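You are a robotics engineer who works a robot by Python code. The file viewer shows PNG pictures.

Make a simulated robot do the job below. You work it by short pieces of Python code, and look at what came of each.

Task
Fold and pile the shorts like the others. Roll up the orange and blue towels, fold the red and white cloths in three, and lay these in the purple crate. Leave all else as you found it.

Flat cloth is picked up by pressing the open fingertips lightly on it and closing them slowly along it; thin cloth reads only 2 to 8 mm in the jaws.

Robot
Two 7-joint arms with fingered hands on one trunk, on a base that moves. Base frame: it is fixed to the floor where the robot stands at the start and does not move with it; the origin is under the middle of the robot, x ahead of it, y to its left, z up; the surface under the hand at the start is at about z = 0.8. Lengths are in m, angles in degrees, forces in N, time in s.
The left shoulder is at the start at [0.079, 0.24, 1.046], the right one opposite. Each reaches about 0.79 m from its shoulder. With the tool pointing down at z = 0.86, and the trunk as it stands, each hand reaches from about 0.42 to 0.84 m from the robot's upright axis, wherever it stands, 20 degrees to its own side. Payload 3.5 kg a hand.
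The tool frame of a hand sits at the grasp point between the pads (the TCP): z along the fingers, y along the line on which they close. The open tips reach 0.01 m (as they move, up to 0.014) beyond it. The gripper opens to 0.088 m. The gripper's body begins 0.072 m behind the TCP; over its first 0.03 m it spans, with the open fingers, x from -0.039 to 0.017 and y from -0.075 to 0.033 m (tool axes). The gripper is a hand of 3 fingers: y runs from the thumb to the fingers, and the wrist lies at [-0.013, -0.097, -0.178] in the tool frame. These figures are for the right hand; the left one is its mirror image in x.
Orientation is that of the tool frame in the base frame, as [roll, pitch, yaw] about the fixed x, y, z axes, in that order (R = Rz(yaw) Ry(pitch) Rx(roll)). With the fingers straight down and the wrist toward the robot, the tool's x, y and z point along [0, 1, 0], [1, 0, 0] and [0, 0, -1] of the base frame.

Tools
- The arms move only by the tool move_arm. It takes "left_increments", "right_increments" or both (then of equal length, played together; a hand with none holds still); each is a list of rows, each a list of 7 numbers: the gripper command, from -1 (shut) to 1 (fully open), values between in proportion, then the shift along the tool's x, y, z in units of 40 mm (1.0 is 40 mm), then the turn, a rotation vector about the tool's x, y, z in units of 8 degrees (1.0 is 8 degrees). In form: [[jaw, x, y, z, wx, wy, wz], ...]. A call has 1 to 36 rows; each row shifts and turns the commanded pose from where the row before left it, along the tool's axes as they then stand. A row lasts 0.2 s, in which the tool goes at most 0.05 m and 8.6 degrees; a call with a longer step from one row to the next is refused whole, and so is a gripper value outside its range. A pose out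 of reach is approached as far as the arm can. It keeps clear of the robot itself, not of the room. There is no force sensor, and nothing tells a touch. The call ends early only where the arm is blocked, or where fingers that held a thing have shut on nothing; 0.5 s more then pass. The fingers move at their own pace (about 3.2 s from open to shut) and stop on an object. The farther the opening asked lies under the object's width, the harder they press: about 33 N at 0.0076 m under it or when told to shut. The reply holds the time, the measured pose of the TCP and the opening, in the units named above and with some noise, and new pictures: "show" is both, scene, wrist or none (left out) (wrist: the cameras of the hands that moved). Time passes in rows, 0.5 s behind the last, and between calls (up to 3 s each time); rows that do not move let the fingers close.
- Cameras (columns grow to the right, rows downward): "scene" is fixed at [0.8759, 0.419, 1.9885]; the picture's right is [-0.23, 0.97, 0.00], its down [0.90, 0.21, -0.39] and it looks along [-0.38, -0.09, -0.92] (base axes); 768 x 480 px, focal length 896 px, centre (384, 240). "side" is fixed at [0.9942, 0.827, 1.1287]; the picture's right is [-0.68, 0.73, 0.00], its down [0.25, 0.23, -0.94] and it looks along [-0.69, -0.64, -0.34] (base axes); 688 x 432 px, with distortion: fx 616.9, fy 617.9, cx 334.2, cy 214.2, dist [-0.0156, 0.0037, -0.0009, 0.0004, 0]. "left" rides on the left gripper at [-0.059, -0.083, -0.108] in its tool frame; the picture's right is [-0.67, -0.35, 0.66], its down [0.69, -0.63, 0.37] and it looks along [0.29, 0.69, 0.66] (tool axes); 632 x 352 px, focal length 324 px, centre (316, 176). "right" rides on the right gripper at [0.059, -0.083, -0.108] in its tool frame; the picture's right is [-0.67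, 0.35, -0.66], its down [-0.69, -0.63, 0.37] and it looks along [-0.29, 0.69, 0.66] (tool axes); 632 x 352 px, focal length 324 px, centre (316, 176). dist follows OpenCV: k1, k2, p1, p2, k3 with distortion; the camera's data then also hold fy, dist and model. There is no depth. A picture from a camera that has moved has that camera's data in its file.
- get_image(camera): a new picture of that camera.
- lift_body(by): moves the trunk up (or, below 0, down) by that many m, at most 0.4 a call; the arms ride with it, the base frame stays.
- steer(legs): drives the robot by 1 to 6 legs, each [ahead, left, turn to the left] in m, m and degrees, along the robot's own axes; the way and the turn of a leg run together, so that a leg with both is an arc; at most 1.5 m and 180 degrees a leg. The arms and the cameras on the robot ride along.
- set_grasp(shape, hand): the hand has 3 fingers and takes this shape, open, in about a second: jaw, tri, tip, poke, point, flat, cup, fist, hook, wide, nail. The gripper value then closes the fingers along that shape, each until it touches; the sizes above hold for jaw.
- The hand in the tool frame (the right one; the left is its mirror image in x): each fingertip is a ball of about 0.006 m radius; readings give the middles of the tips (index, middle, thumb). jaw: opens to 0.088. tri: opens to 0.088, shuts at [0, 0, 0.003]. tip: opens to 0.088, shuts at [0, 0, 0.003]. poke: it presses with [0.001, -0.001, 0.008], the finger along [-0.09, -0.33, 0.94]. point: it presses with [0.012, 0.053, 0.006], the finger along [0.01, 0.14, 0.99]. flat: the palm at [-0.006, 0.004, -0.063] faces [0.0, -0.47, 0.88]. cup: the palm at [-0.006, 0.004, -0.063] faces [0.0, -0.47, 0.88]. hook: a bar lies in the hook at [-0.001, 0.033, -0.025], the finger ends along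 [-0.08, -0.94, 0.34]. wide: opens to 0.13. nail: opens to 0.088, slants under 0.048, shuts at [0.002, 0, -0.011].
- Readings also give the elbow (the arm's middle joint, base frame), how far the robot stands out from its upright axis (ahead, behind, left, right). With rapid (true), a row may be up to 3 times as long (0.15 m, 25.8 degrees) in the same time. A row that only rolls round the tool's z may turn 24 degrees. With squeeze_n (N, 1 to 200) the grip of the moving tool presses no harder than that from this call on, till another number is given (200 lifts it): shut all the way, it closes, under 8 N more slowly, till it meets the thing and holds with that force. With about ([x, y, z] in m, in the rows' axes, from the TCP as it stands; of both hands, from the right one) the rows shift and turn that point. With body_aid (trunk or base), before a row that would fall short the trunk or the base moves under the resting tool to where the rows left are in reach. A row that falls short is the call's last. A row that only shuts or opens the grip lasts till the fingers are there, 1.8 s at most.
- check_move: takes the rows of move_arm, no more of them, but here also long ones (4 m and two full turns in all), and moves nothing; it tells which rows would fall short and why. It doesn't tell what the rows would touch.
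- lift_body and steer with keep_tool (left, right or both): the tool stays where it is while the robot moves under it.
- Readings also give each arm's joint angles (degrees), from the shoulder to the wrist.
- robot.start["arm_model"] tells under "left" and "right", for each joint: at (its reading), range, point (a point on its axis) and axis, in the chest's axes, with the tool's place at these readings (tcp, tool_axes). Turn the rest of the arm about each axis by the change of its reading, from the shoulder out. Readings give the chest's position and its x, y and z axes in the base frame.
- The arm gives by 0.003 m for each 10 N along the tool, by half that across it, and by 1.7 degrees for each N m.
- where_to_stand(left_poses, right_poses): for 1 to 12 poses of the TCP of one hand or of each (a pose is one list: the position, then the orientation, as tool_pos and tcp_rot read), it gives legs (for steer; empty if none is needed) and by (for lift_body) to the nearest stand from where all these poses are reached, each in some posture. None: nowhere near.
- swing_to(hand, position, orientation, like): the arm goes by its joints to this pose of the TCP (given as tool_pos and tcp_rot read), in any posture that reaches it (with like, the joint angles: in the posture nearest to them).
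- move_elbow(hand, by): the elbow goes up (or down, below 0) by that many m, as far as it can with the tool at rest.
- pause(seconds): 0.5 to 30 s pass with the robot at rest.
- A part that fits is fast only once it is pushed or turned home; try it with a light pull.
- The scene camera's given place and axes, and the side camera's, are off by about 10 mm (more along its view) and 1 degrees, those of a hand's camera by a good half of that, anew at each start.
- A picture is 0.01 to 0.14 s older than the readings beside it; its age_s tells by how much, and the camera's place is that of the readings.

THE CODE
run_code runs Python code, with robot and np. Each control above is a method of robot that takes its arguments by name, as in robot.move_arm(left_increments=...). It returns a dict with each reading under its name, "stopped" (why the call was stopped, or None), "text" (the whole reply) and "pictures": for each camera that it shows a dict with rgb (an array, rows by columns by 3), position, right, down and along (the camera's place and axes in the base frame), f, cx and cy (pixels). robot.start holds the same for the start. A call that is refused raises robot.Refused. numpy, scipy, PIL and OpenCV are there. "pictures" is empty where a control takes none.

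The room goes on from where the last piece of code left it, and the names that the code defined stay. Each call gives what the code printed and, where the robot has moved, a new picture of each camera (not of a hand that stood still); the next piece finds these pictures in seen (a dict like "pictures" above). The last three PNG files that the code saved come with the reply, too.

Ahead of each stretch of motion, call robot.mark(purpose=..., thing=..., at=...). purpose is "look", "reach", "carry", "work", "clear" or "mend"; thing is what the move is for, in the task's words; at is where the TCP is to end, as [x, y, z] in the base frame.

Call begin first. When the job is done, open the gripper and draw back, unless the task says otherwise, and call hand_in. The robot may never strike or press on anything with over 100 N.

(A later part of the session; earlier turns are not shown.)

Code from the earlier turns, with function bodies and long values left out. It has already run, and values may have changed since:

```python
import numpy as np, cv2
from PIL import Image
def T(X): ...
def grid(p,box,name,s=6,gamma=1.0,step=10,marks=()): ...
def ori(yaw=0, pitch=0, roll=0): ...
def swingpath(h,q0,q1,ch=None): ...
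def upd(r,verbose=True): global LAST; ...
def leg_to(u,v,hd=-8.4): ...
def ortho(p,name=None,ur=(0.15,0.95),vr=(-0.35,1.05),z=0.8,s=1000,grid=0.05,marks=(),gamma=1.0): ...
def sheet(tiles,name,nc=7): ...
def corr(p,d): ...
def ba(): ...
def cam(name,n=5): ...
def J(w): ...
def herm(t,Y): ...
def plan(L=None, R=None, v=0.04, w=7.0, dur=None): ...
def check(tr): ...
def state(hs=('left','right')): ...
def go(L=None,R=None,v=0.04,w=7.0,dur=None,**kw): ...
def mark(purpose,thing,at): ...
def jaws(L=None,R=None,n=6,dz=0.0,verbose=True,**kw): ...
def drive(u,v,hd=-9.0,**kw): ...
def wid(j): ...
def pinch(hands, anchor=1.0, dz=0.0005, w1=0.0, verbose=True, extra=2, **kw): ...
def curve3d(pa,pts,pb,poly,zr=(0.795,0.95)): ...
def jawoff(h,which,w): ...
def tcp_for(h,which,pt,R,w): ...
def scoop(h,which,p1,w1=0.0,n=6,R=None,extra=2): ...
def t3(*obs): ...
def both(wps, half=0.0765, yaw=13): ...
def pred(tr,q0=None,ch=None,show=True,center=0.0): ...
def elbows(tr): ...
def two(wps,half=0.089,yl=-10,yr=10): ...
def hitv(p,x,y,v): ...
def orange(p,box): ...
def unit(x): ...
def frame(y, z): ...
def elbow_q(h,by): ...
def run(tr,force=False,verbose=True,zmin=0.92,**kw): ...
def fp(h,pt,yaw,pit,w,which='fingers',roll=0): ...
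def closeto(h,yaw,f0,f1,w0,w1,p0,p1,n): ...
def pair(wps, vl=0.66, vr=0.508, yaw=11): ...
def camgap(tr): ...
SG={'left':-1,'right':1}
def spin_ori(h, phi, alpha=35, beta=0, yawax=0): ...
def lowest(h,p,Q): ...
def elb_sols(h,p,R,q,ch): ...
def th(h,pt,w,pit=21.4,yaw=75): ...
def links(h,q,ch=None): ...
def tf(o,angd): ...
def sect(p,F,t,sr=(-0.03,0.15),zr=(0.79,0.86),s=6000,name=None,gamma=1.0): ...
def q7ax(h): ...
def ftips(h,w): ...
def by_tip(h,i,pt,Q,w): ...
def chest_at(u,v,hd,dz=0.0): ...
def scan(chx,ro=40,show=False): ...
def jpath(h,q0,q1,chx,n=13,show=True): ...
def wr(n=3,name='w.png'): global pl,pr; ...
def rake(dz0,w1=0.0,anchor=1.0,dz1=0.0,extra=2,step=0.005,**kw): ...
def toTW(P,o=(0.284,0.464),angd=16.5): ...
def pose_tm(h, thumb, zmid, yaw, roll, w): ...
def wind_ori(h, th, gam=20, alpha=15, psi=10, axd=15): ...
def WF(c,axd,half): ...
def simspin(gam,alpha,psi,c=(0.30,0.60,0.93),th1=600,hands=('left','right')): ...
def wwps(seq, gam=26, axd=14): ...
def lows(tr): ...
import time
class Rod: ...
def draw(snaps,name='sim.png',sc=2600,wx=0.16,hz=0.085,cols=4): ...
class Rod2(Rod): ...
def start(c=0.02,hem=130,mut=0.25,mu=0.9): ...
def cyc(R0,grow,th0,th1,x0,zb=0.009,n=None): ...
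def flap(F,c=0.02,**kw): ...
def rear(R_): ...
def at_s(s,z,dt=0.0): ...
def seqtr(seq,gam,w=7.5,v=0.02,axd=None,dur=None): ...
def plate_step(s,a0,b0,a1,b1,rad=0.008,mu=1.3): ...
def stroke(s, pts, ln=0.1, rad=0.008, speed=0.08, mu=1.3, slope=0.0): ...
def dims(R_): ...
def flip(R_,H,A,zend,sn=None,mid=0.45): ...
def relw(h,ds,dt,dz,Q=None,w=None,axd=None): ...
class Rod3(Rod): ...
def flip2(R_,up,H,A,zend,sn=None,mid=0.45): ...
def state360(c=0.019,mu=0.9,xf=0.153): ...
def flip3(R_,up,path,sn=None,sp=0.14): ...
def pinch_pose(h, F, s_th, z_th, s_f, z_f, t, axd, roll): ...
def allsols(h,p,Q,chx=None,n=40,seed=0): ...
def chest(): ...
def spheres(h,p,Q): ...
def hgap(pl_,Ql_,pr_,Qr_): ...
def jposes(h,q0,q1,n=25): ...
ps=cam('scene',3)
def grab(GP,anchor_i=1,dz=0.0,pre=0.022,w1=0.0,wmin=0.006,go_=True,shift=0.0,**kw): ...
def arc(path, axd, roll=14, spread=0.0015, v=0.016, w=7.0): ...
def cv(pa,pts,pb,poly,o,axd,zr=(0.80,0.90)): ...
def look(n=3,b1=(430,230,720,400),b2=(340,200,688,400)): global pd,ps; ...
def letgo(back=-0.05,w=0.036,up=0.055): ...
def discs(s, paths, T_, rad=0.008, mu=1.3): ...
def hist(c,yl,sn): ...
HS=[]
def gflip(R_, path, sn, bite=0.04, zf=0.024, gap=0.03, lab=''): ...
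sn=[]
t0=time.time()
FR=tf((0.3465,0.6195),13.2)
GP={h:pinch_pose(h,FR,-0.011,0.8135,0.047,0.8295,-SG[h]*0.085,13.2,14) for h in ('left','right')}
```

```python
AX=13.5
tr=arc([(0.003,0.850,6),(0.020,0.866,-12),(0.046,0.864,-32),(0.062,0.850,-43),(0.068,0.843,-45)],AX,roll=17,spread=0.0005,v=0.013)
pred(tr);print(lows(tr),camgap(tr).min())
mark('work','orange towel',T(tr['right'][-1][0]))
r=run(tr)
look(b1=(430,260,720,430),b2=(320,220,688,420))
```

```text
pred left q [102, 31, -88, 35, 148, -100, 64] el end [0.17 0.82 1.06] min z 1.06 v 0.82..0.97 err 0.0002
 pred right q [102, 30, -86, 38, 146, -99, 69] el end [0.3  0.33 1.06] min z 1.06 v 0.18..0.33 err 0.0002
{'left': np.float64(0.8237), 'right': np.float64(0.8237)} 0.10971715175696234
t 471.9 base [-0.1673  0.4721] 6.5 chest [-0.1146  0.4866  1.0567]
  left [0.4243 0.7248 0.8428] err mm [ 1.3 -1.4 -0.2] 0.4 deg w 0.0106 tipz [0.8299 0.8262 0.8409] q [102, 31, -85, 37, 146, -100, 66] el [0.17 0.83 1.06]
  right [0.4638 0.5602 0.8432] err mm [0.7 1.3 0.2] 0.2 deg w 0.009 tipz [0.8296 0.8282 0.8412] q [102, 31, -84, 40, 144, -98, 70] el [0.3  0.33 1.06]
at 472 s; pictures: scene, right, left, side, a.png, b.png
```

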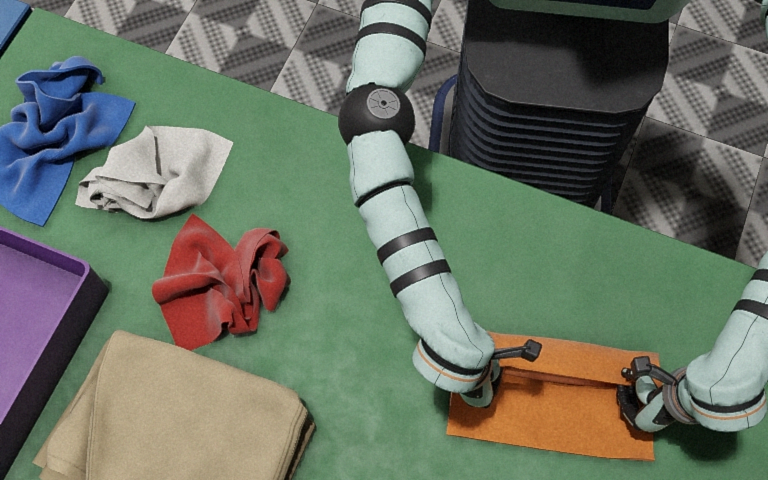

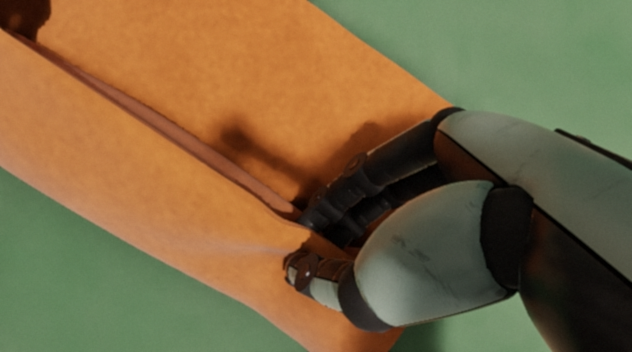

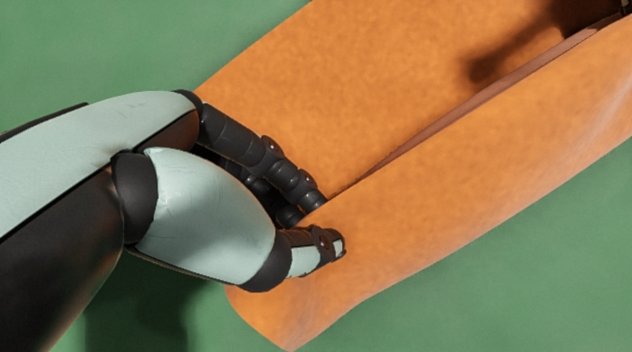

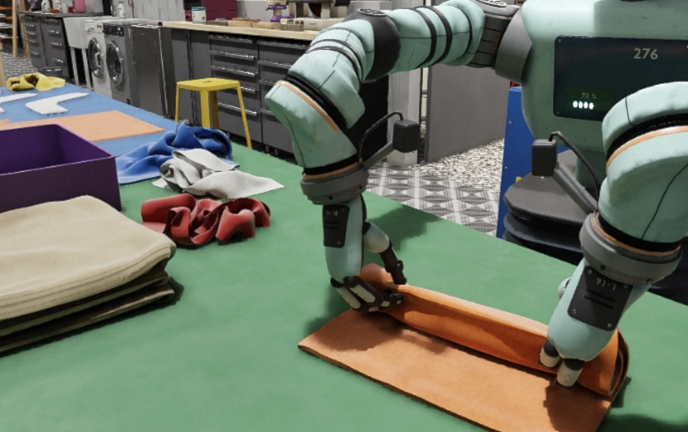

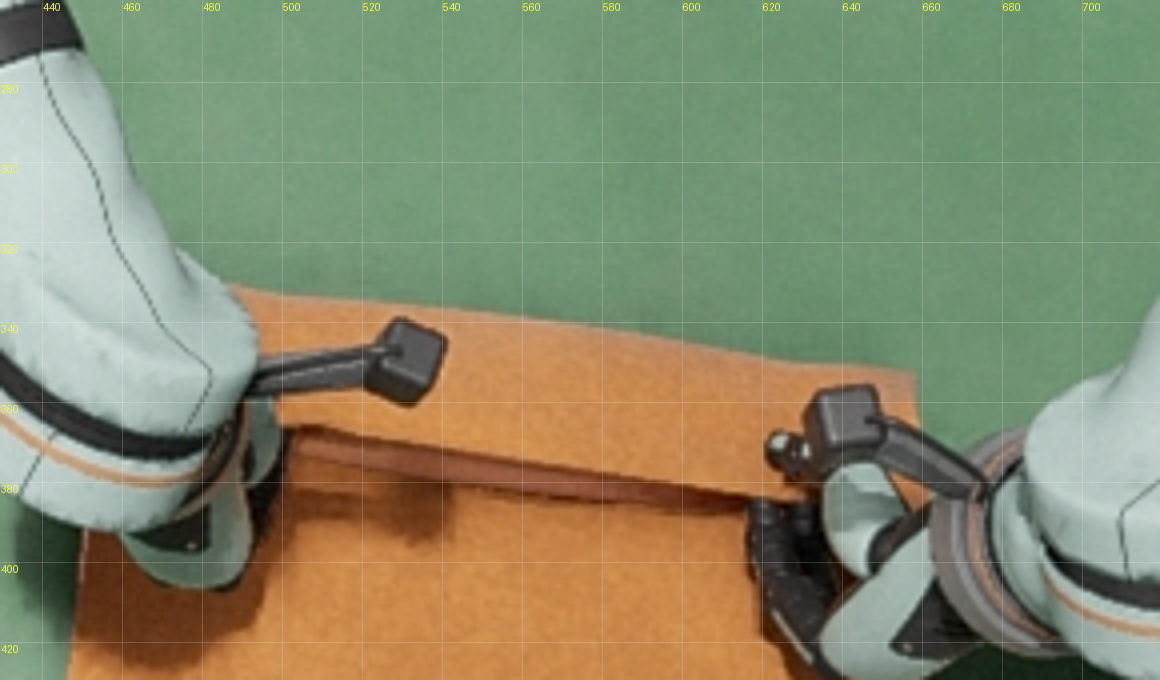

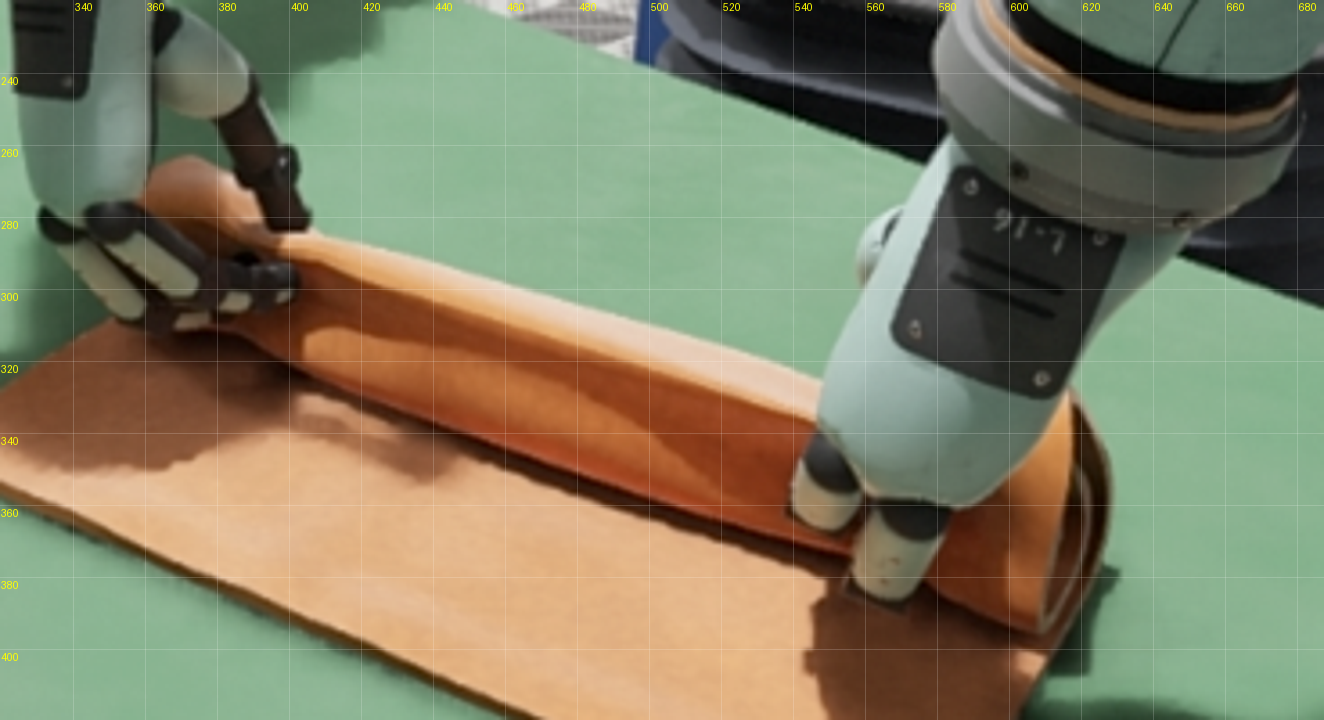

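```python
tr=arc([(0.012,0.848,-40),(0.028,0.844,-32)],AX,roll=17,spread=0.0,v=0.012)
pred(tr);print(lows(tr),camgap(tr).min())
mark('work','orange towel',T(tr['right'][-1][0]))
r=run(tr)
def letgo(back=-0.05,w=0.036,up=0.055,p1=-18):
    W={k:[relw(h,0.004,0.0,0.004,None,0.030),relw(h,0.008,0.0,0.030,ori(AX,p1,SG[h]*14),w),relw(h,back,0.0,up,ori(AX,12,SG[h]*14),w)] for h,k in (('left','L'),('right','R'))}
    tr=plan(**W,v=0.02,dur=[5,2,3]);pred(tr);print(lows(tr));mark('clear','orange towel',T(tr['right'][-1][0]));return run(tr)
if r is not None: r=letgo(w=0.046,up=0.055)
look(b1=(430,290,720,470),b2=(300,230,688,432));ortho(ps,'c.png',(0.32,0.60),(0.44,0.82),0.82,2800,grid=0.02)
```

```text
pred left q [102, 37, -86, 47, 133, -83, 62] el end [0.16 0.85 1.07] min z 1.06 v 0.83..0.85 err 0.0002
 pred right q [102, 35, -85, 49, 131, -83, 67] el end [0.3  0.31 1.07] min z 1.06 v 0.31..0.33 err 0.0001
{'left': np.float64(0.8275), 'right': np.float64(0.8275)} 0.12066370234681287
t 473.2 base [-0.1673  0.4721] 6.5 chest [-0.1147  0.4866  1.0571]
  left [0.4506 0.7315 0.8442] err mm [ 0.4 -1.2  0.2] 0.3 deg w 0.0106 tipz [0.8322 0.8278 0.8408] q [100, 37, -81, 48, 130, -86, 64] el [0.16 0.85 1.07]
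  right [0.4902 0.5661 0.8446] err mm [-0.1  0.7  0.6] 0.5 deg w 0.0083 tipz [0.8324 0.8297 0.8405] q [102, 36, -84, 51, 130, -82, 68] el [0.3  0.3  1.07]
 pred left q [103, 63, -88, 112, 61, -62, 112] el end [0.08 0.95 1.11] min z 1.06 v 0.85..0.95 err 0.0001
 pred right q [110, 59, -96, 111, 61, -64, 122] el end [0.29 0.2  1.13] min z 1.07 v 0.20..0.31 err 0.0002
{'left': np.float64(0.8297), 'right': np.float64(0.8297)}
t 477.4 base [-0.1673  0.4721] 6.5 chest [-0.1159  0.4863  1.0575]
  left [0.4026 0.7194 0.899 ] err mm [ 1.  -1.6 -0. ] 0.4 deg w 0.0445 tipz [0.8969 0.8936 0.8853] q [102, 63, -86, 112, 62, -63, 111] el [0.08 0.96 1.11]
  right [0.4414 0.5542 0.8991] err mm [-0.3  0.5  0.1] 0.4 deg w 0.0442 tipz [0.8971 0.8938 0.8853] q [107, 59, -91, 112, 61, -66, 120] el [0.28 0.19 1.12]
at 477 s; pictures: scene, right, left, side, a.png, b.png, c.png
```

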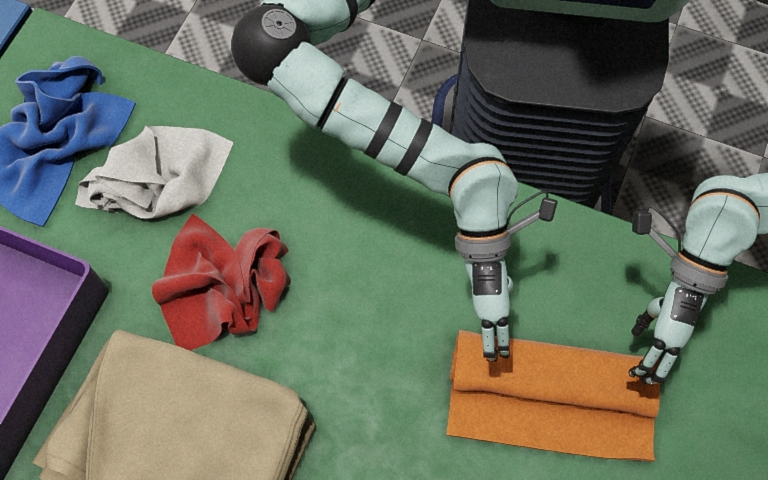

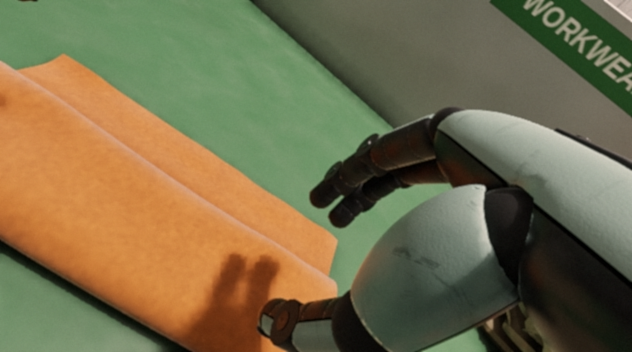

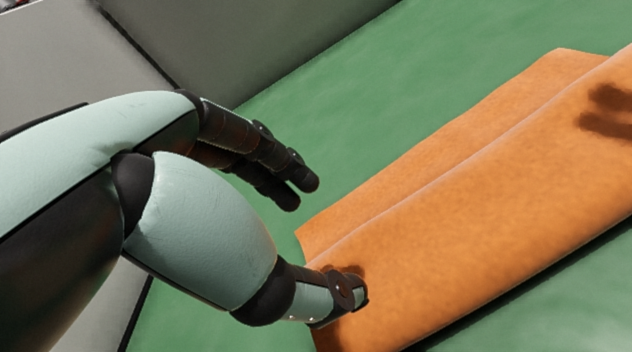

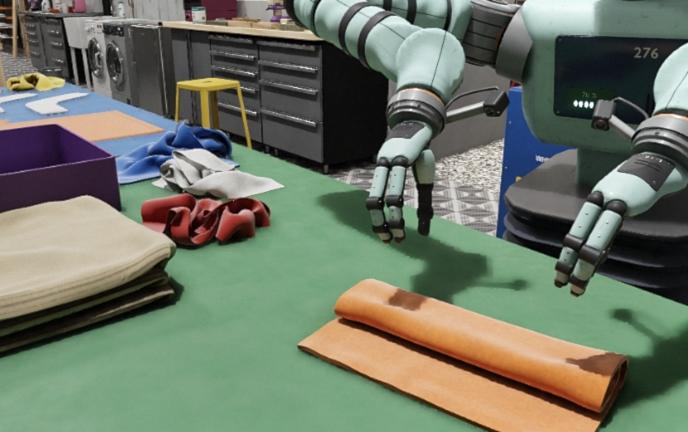

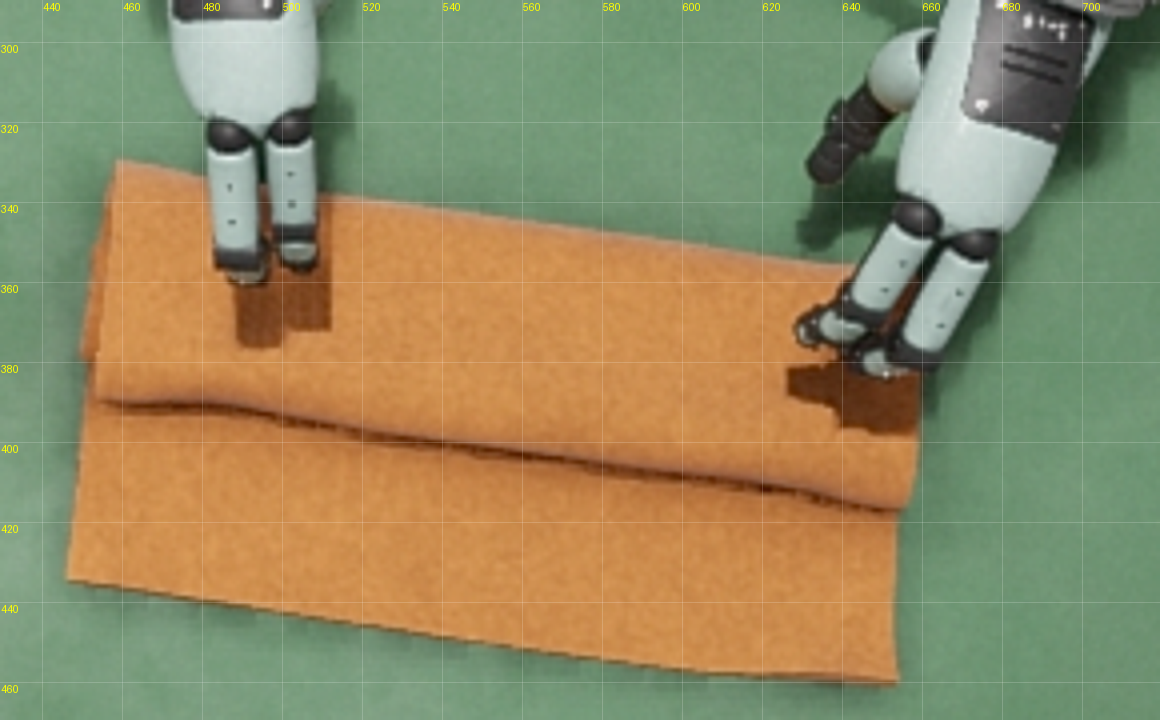

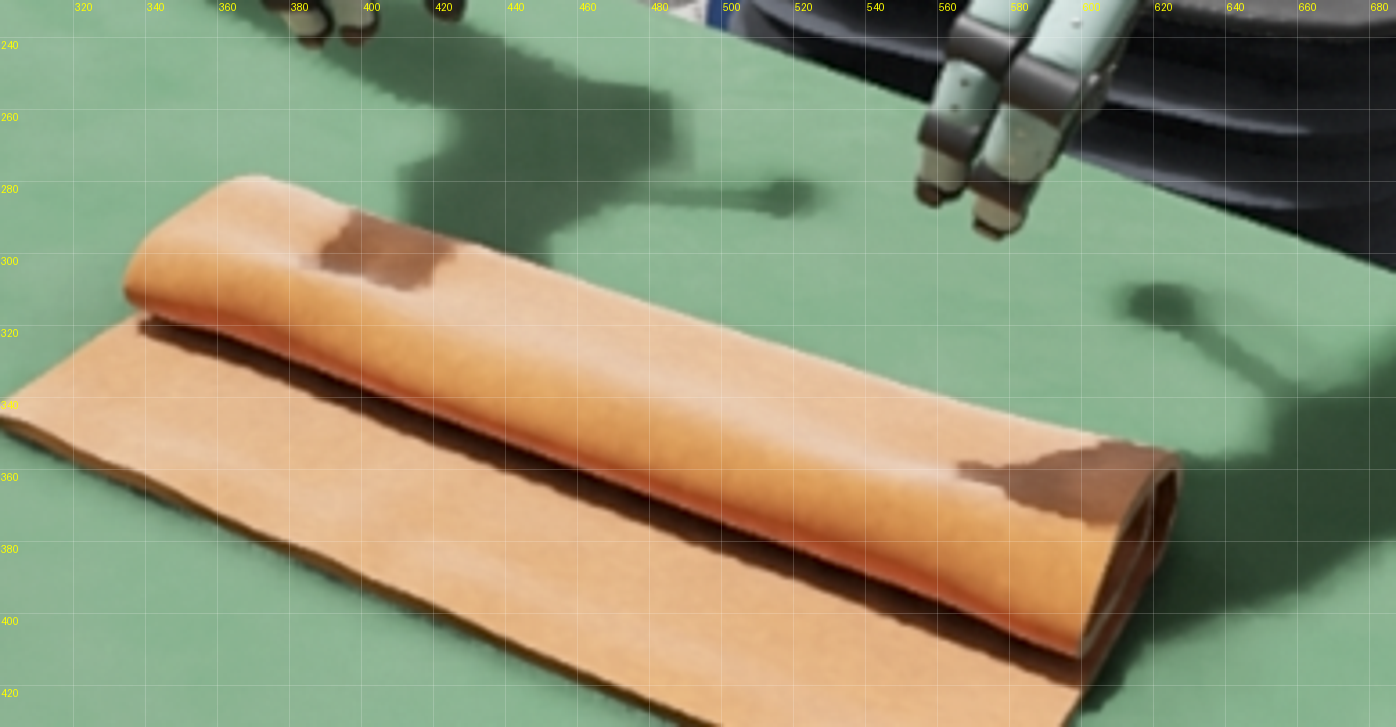

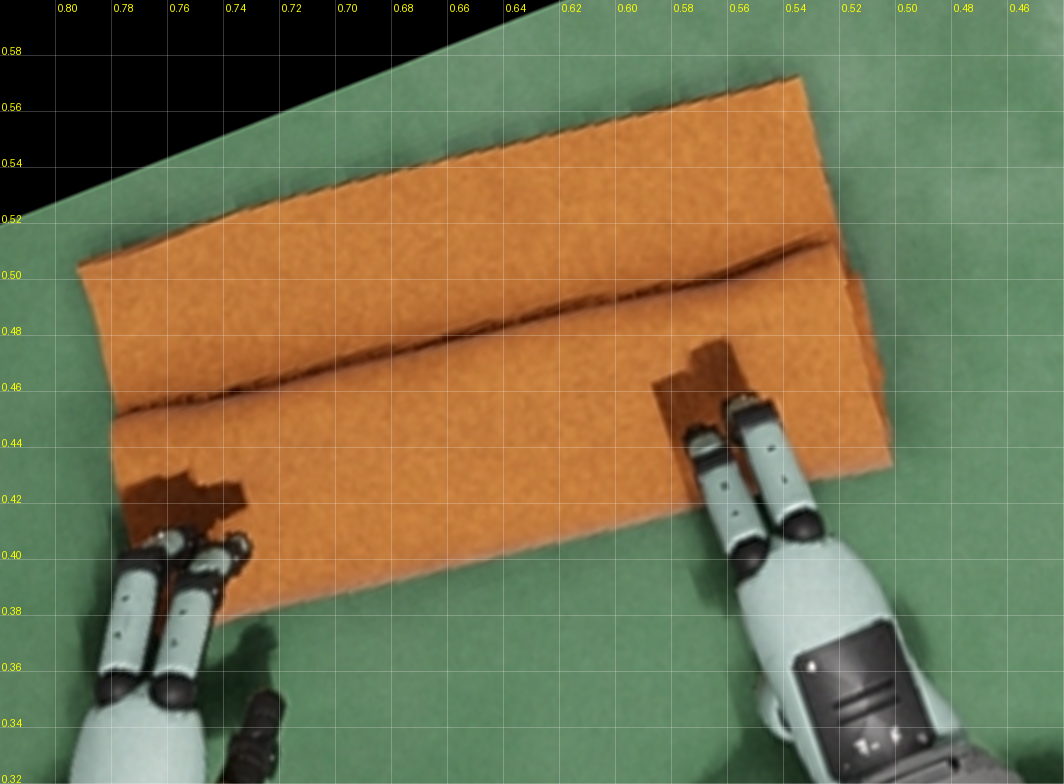

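```python
FR=tf((0.4025,0.632),13.3);AX=13.5
GP={h:pinch_pose(h,FR,-0.011,0.8125,0.046,0.8305,-SG[h]*0.085,13.3,14) for h in ('left','right')}
mark('reach','orange towel',T(GP['right'][0]))
drive(-0.085,0.505,4.0,keep_tool='both')
mark('work','orange towel',T(GP['right'][0]))
r=grab(GP,dz=-0.001,wmin=0.018,squeeze_n=10)
look(b1=(430,290,720,470),b2=(300,230,688,432))
```

```text
t 480.0 base [-0.0817  0.5044] 3.7 chest [-0.0311  0.5167  1.0576]
  left [0.4046 0.7206 0.8994] err mm [0. 0. 0.] 0.0 deg w 0.0445 tipz [0.8973 0.8941 0.8856] q [102, 70, -86, 134, 60, -79, 130] el [0.15 1.   1.12]
  right [0.4437 0.5554 0.899 ] err mm [0. 0. 0.] 0.0 deg w 0.0442 tipz [0.8968 0.8937 0.8853] q [108, 62, -92, 130, 61, -78, 134] el [0.35 0.2  1.13]
 pred left q [89, 64, -91, 131, 34, -82, 139] el end [0.16 1.   1.06] min z 1.05 v 1.00..1.00 err 0.0002
 pred right q [96, 56, -97, 127, 37, -84, 145] el end [0.37 0.21 1.07] min z 1.06 v 0.20..0.21 err 0.0003
{'left': np.float64(0.8136), 'right': np.float64(0.8136)} 0.105
t 484.5 base [-0.0817  0.5043] 3.7 chest [-0.0314  0.517   1.0582]
  left [0.4126 0.7227 0.8294] err mm [0.4 0.6 0.4] 0.2 deg w 0.0109 tipz [0.8253 0.8227 0.8188] q [88, 64, -90, 131, 35, -83, 139] el [0.16 1.   1.06]
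  right [0.4521 0.5562 0.8293] err mm [0.5 0.4 0.3] 0.1 deg w 0.0122 tipz [0.8258 0.822  0.8187] q [96, 56, -96, 128, 37, -84, 144] el [0.36 0.21 1.07]
at 485 s; pictures: scene, right, left, side, a.png, b.png
```

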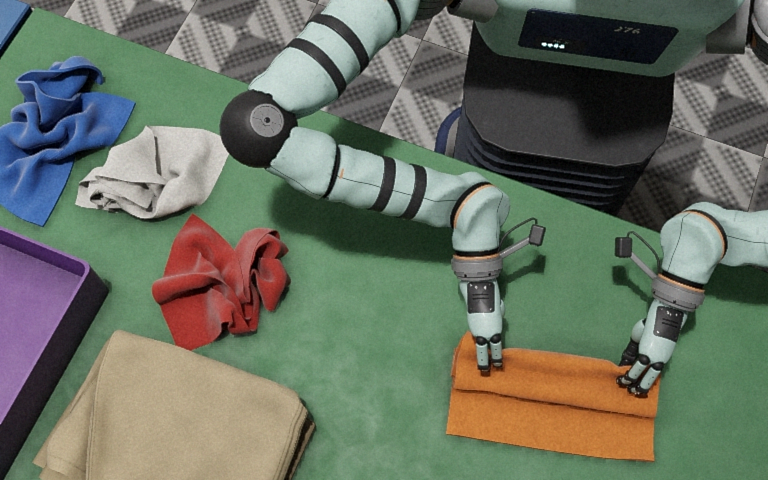

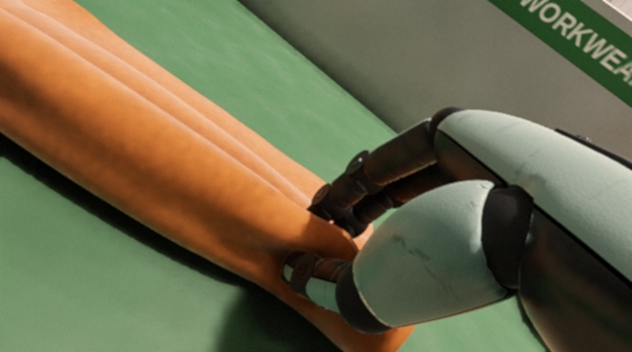

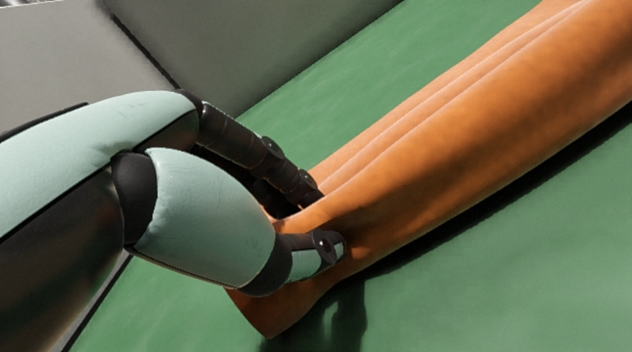

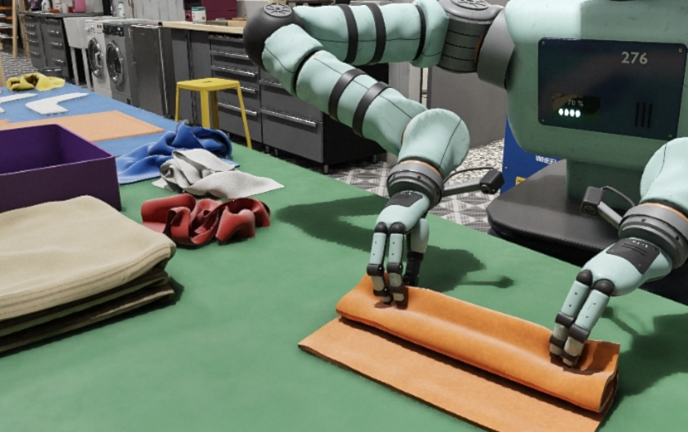

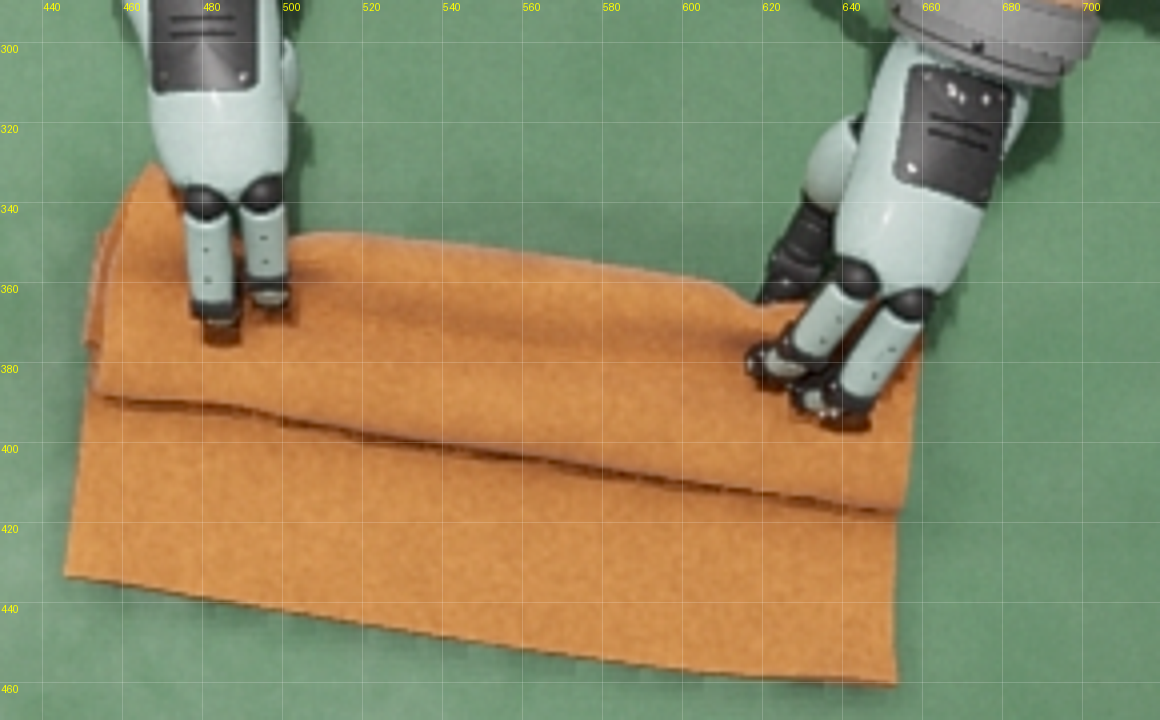

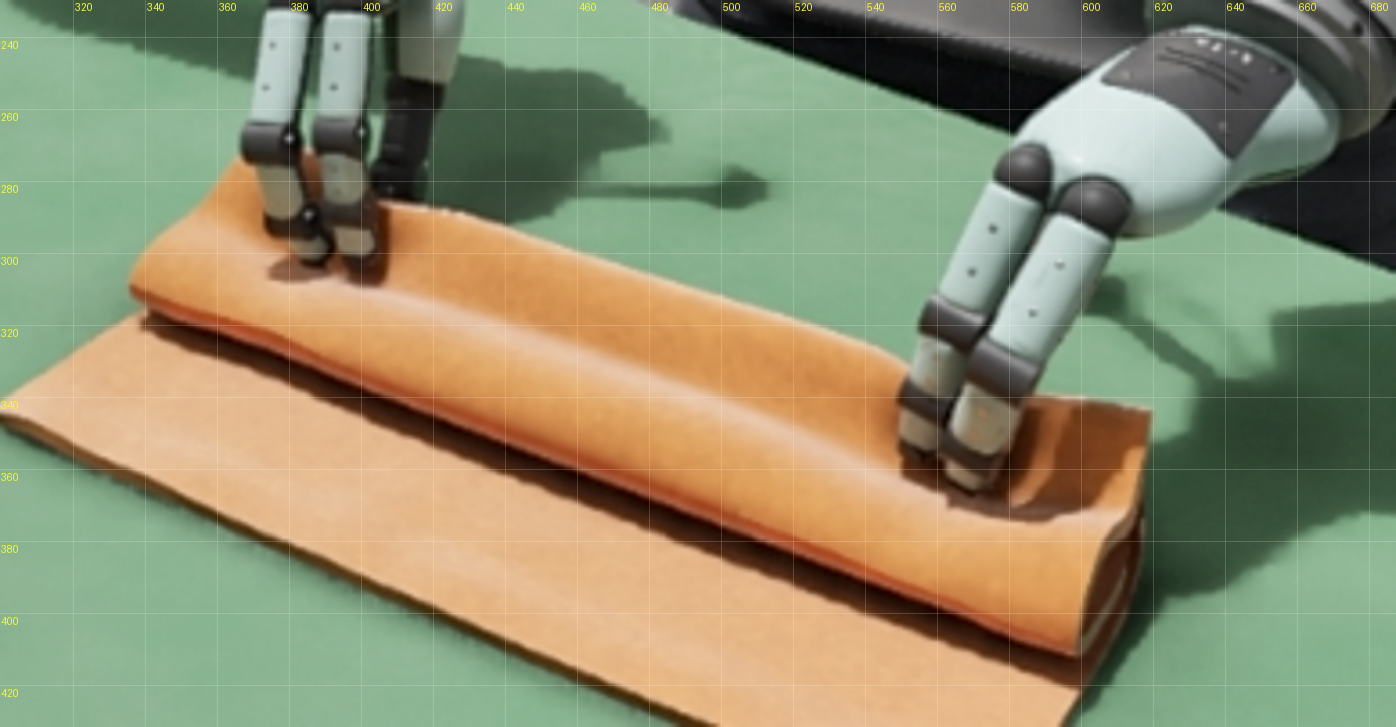

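```python
tr=arc([(0.003,0.850,6),(0.022,0.868,-12),(0.050,0.868,-30),(0.076,0.860,-42),(0.099,0.846,-44),(0.113,0.835,-42)],AX,roll=17,spread=0.0005,v=0.014)
pred(tr);print(lows(tr),camgap(tr).min())
mark('work','orange towel',T(tr['right'][-1][0]))
r=run(tr)
if r is not None: r=letgo(back=-0.02,w=0.08,up=0.06,p1=-22)
look(b1=(420,310,720,480),b2=(270,230,688,432));ortho(ps,'c.png',(0.38,0.64),(0.46,0.84),0.82,2800,grid=0.02)
```

```text
pred left q [102, 34, -90, 40, 146, -93, 63] el end [0.26 0.86 1.07] min z 1.06 v 0.86..1.00 err 0.0003
 pred right q [104, 22, -92, 26, 150, -96, 60] el end [0.37 0.39 1.06] min z 1.06 v 0.20..0.39 err 0.0001
{'left': np.float64(0.8168), 'right': np.float64(0.8168)} 0.10894687456177352
t 488.4 base [-0.0817  0.5043] 3.7 chest [-0.0295  0.5173  1.0577]
  left [0.5229 0.7484 0.8354] err mm [ 1.1 -0.6  0.4] 0.2 deg w 0.0112 tipz [0.8233 0.8187 0.8352] q [102, 35, -88, 42, 144, -93, 65] el [0.26 0.87 1.07]
  right [0.5648 0.5832 0.8346] err mm [ 2.9  1.4 -0.4] 0.3 deg w 0.0118 tipz [0.8214 0.8178 0.8337] q [102, 24, -81, 28, 140, -99, 64] el [0.37 0.38 1.05]
 pred left q [109, 63, -97, 110, 59, -58, 117] el end [0.18 0.97 1.14] min z 1.06 v 0.86..0.97 err 0.0002
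 pred right q [107, 56, -93, 106, 61, -61, 116] el end [0.37 0.22 1.12] min z 1.05 v 0.22..0.39 err 0.0003
{'left': np.float64(0.8169), 'right': np.float64(0.8169)}
t 493.3 base [-0.0817  0.5043] 3.7 chest [-0.0304  0.517   1.0577]
  left [0.5035 0.7444 0.8947] err mm [ 1.1  0.1 -0.3] 0.3 deg w 0.0797 tipz [0.8954 0.8924 0.8782] q [105, 63, -91, 110, 60, -61, 114] el [0.18 0.98 1.12]
  right [0.5434 0.5779 0.895 ] err mm [ 1.   0.8 -0. ] 0.2 deg w 0.0806 tipz [0.8966 0.8922 0.8774] q [103, 56, -87, 106, 62, -65, 113] el [0.36 0.22 1.11]
at 493 s; pictures: scene, right, left, side, a.png, b.png, c.png
```

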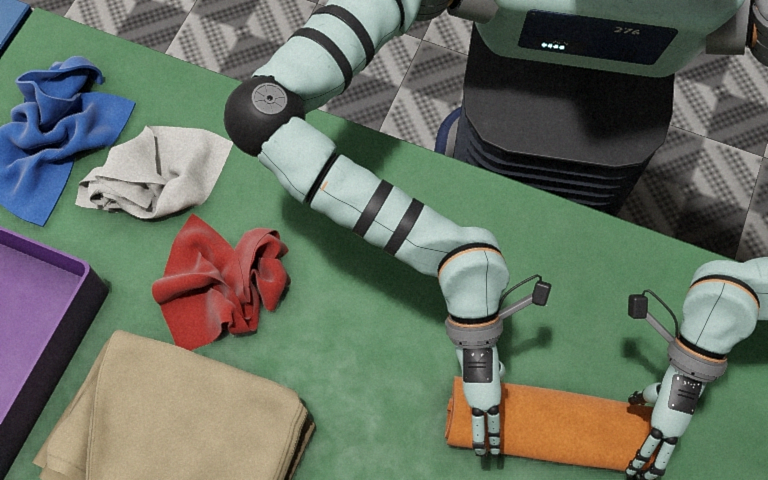

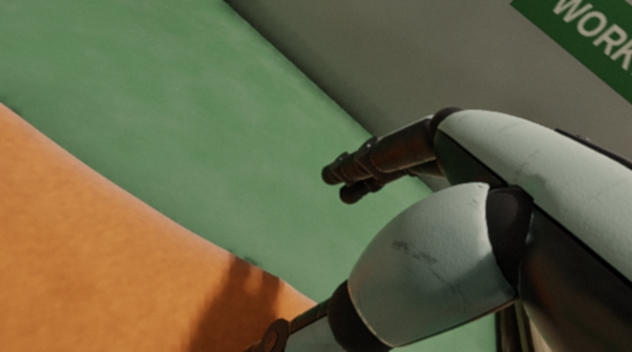

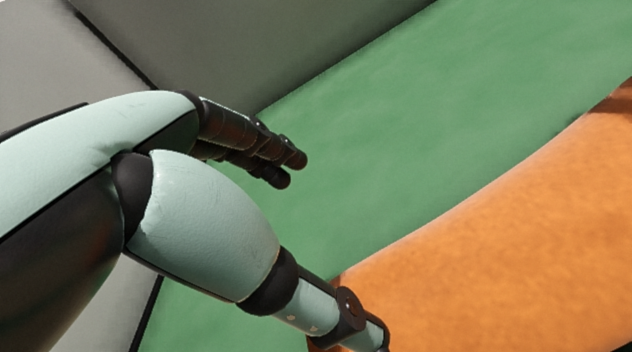

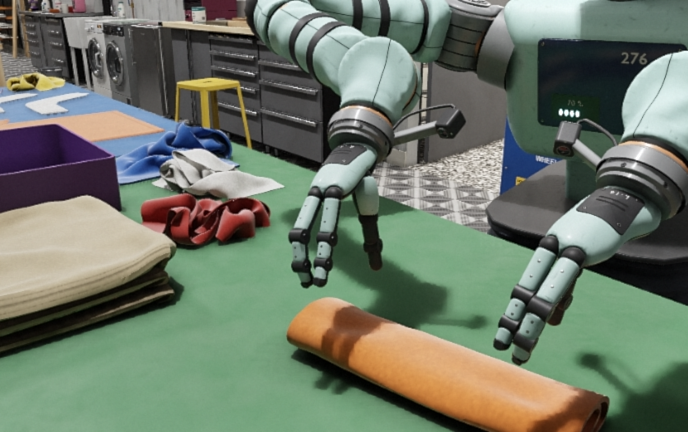

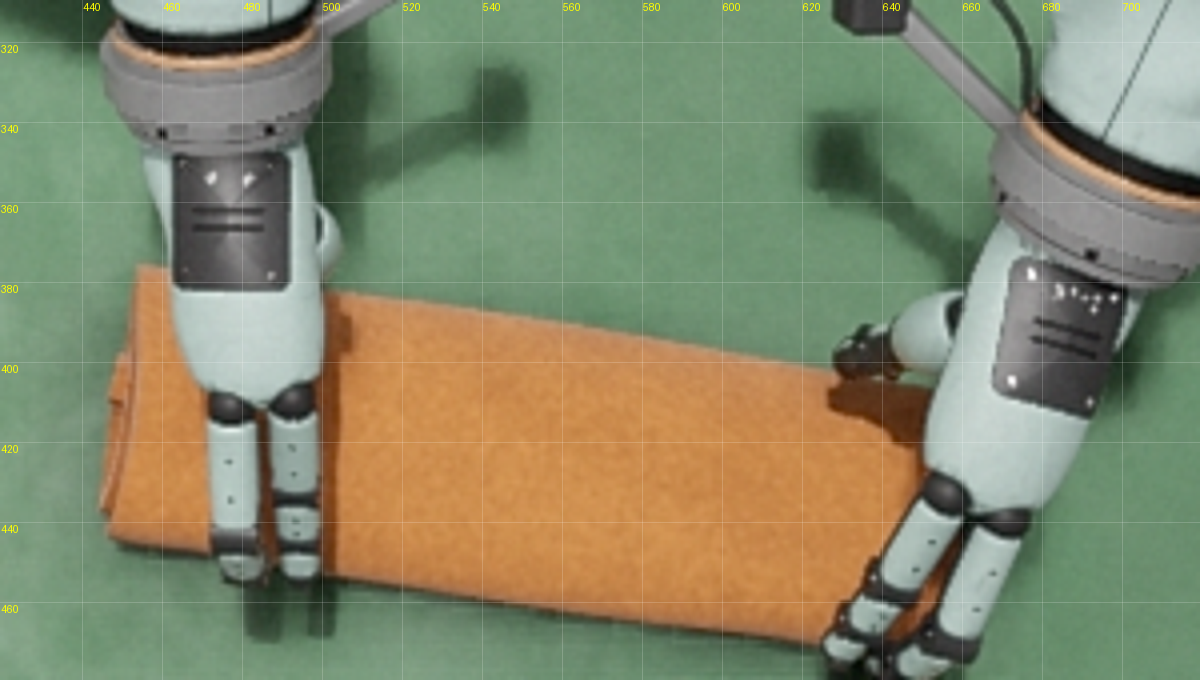

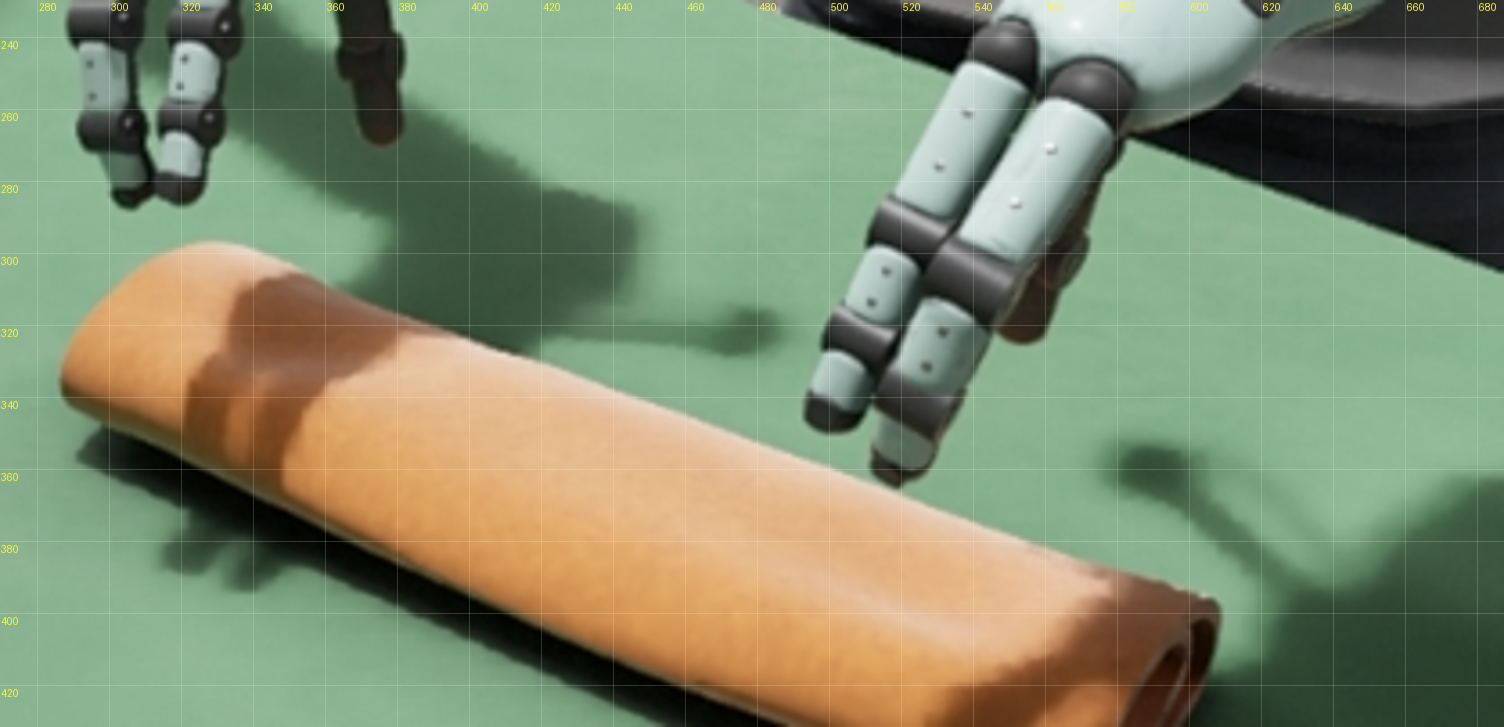

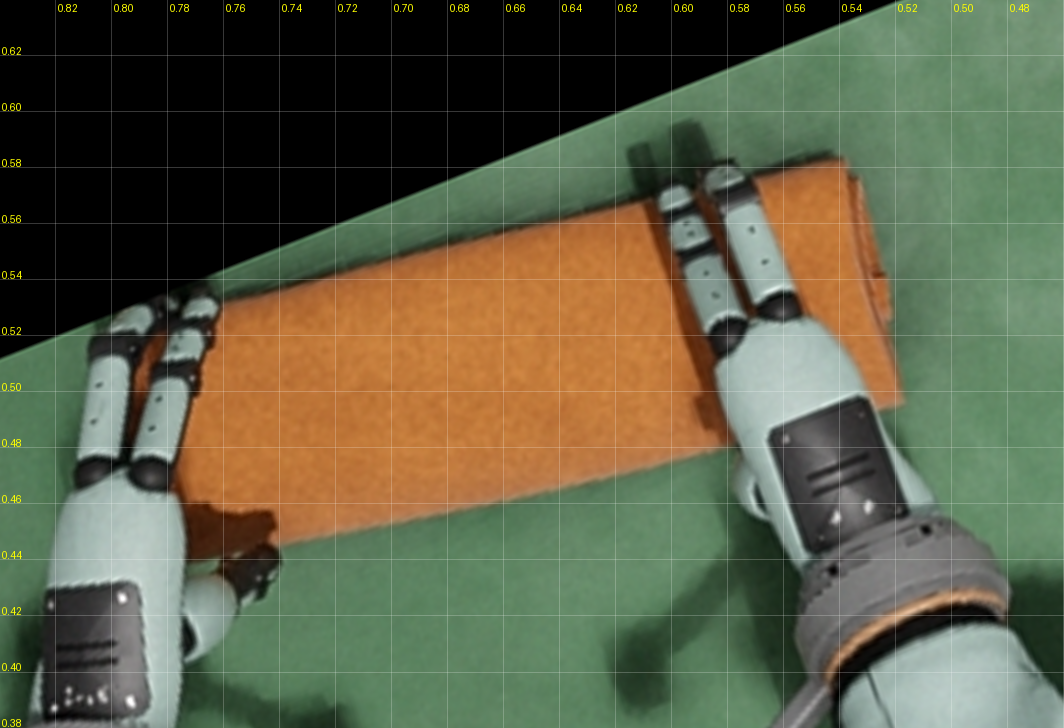

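```python
FO=tf((0.465,0.65),13.0)
pd=cam('side',5)
Image.fromarray(np.concatenate([sect(pd,FO,-0.135,sr=(-0.03,0.13),zr=(0.79,0.87)),sect(pd,FO,0.128,sr=(-0.03,0.13),zr=(0.79,0.87))],0)).save('a.png')
ps=cam('scene',5)
ortho(ps,'b.png',(0.17,0.92),(-0.35,0.45),0.80,1500,grid=0.05)
grid(pd,(0,140,300,300),'c.png',s=4.5,gamma=0.7,step=20)
```

```text
at 493 s; pictures: a.png, b.png, c.png
```

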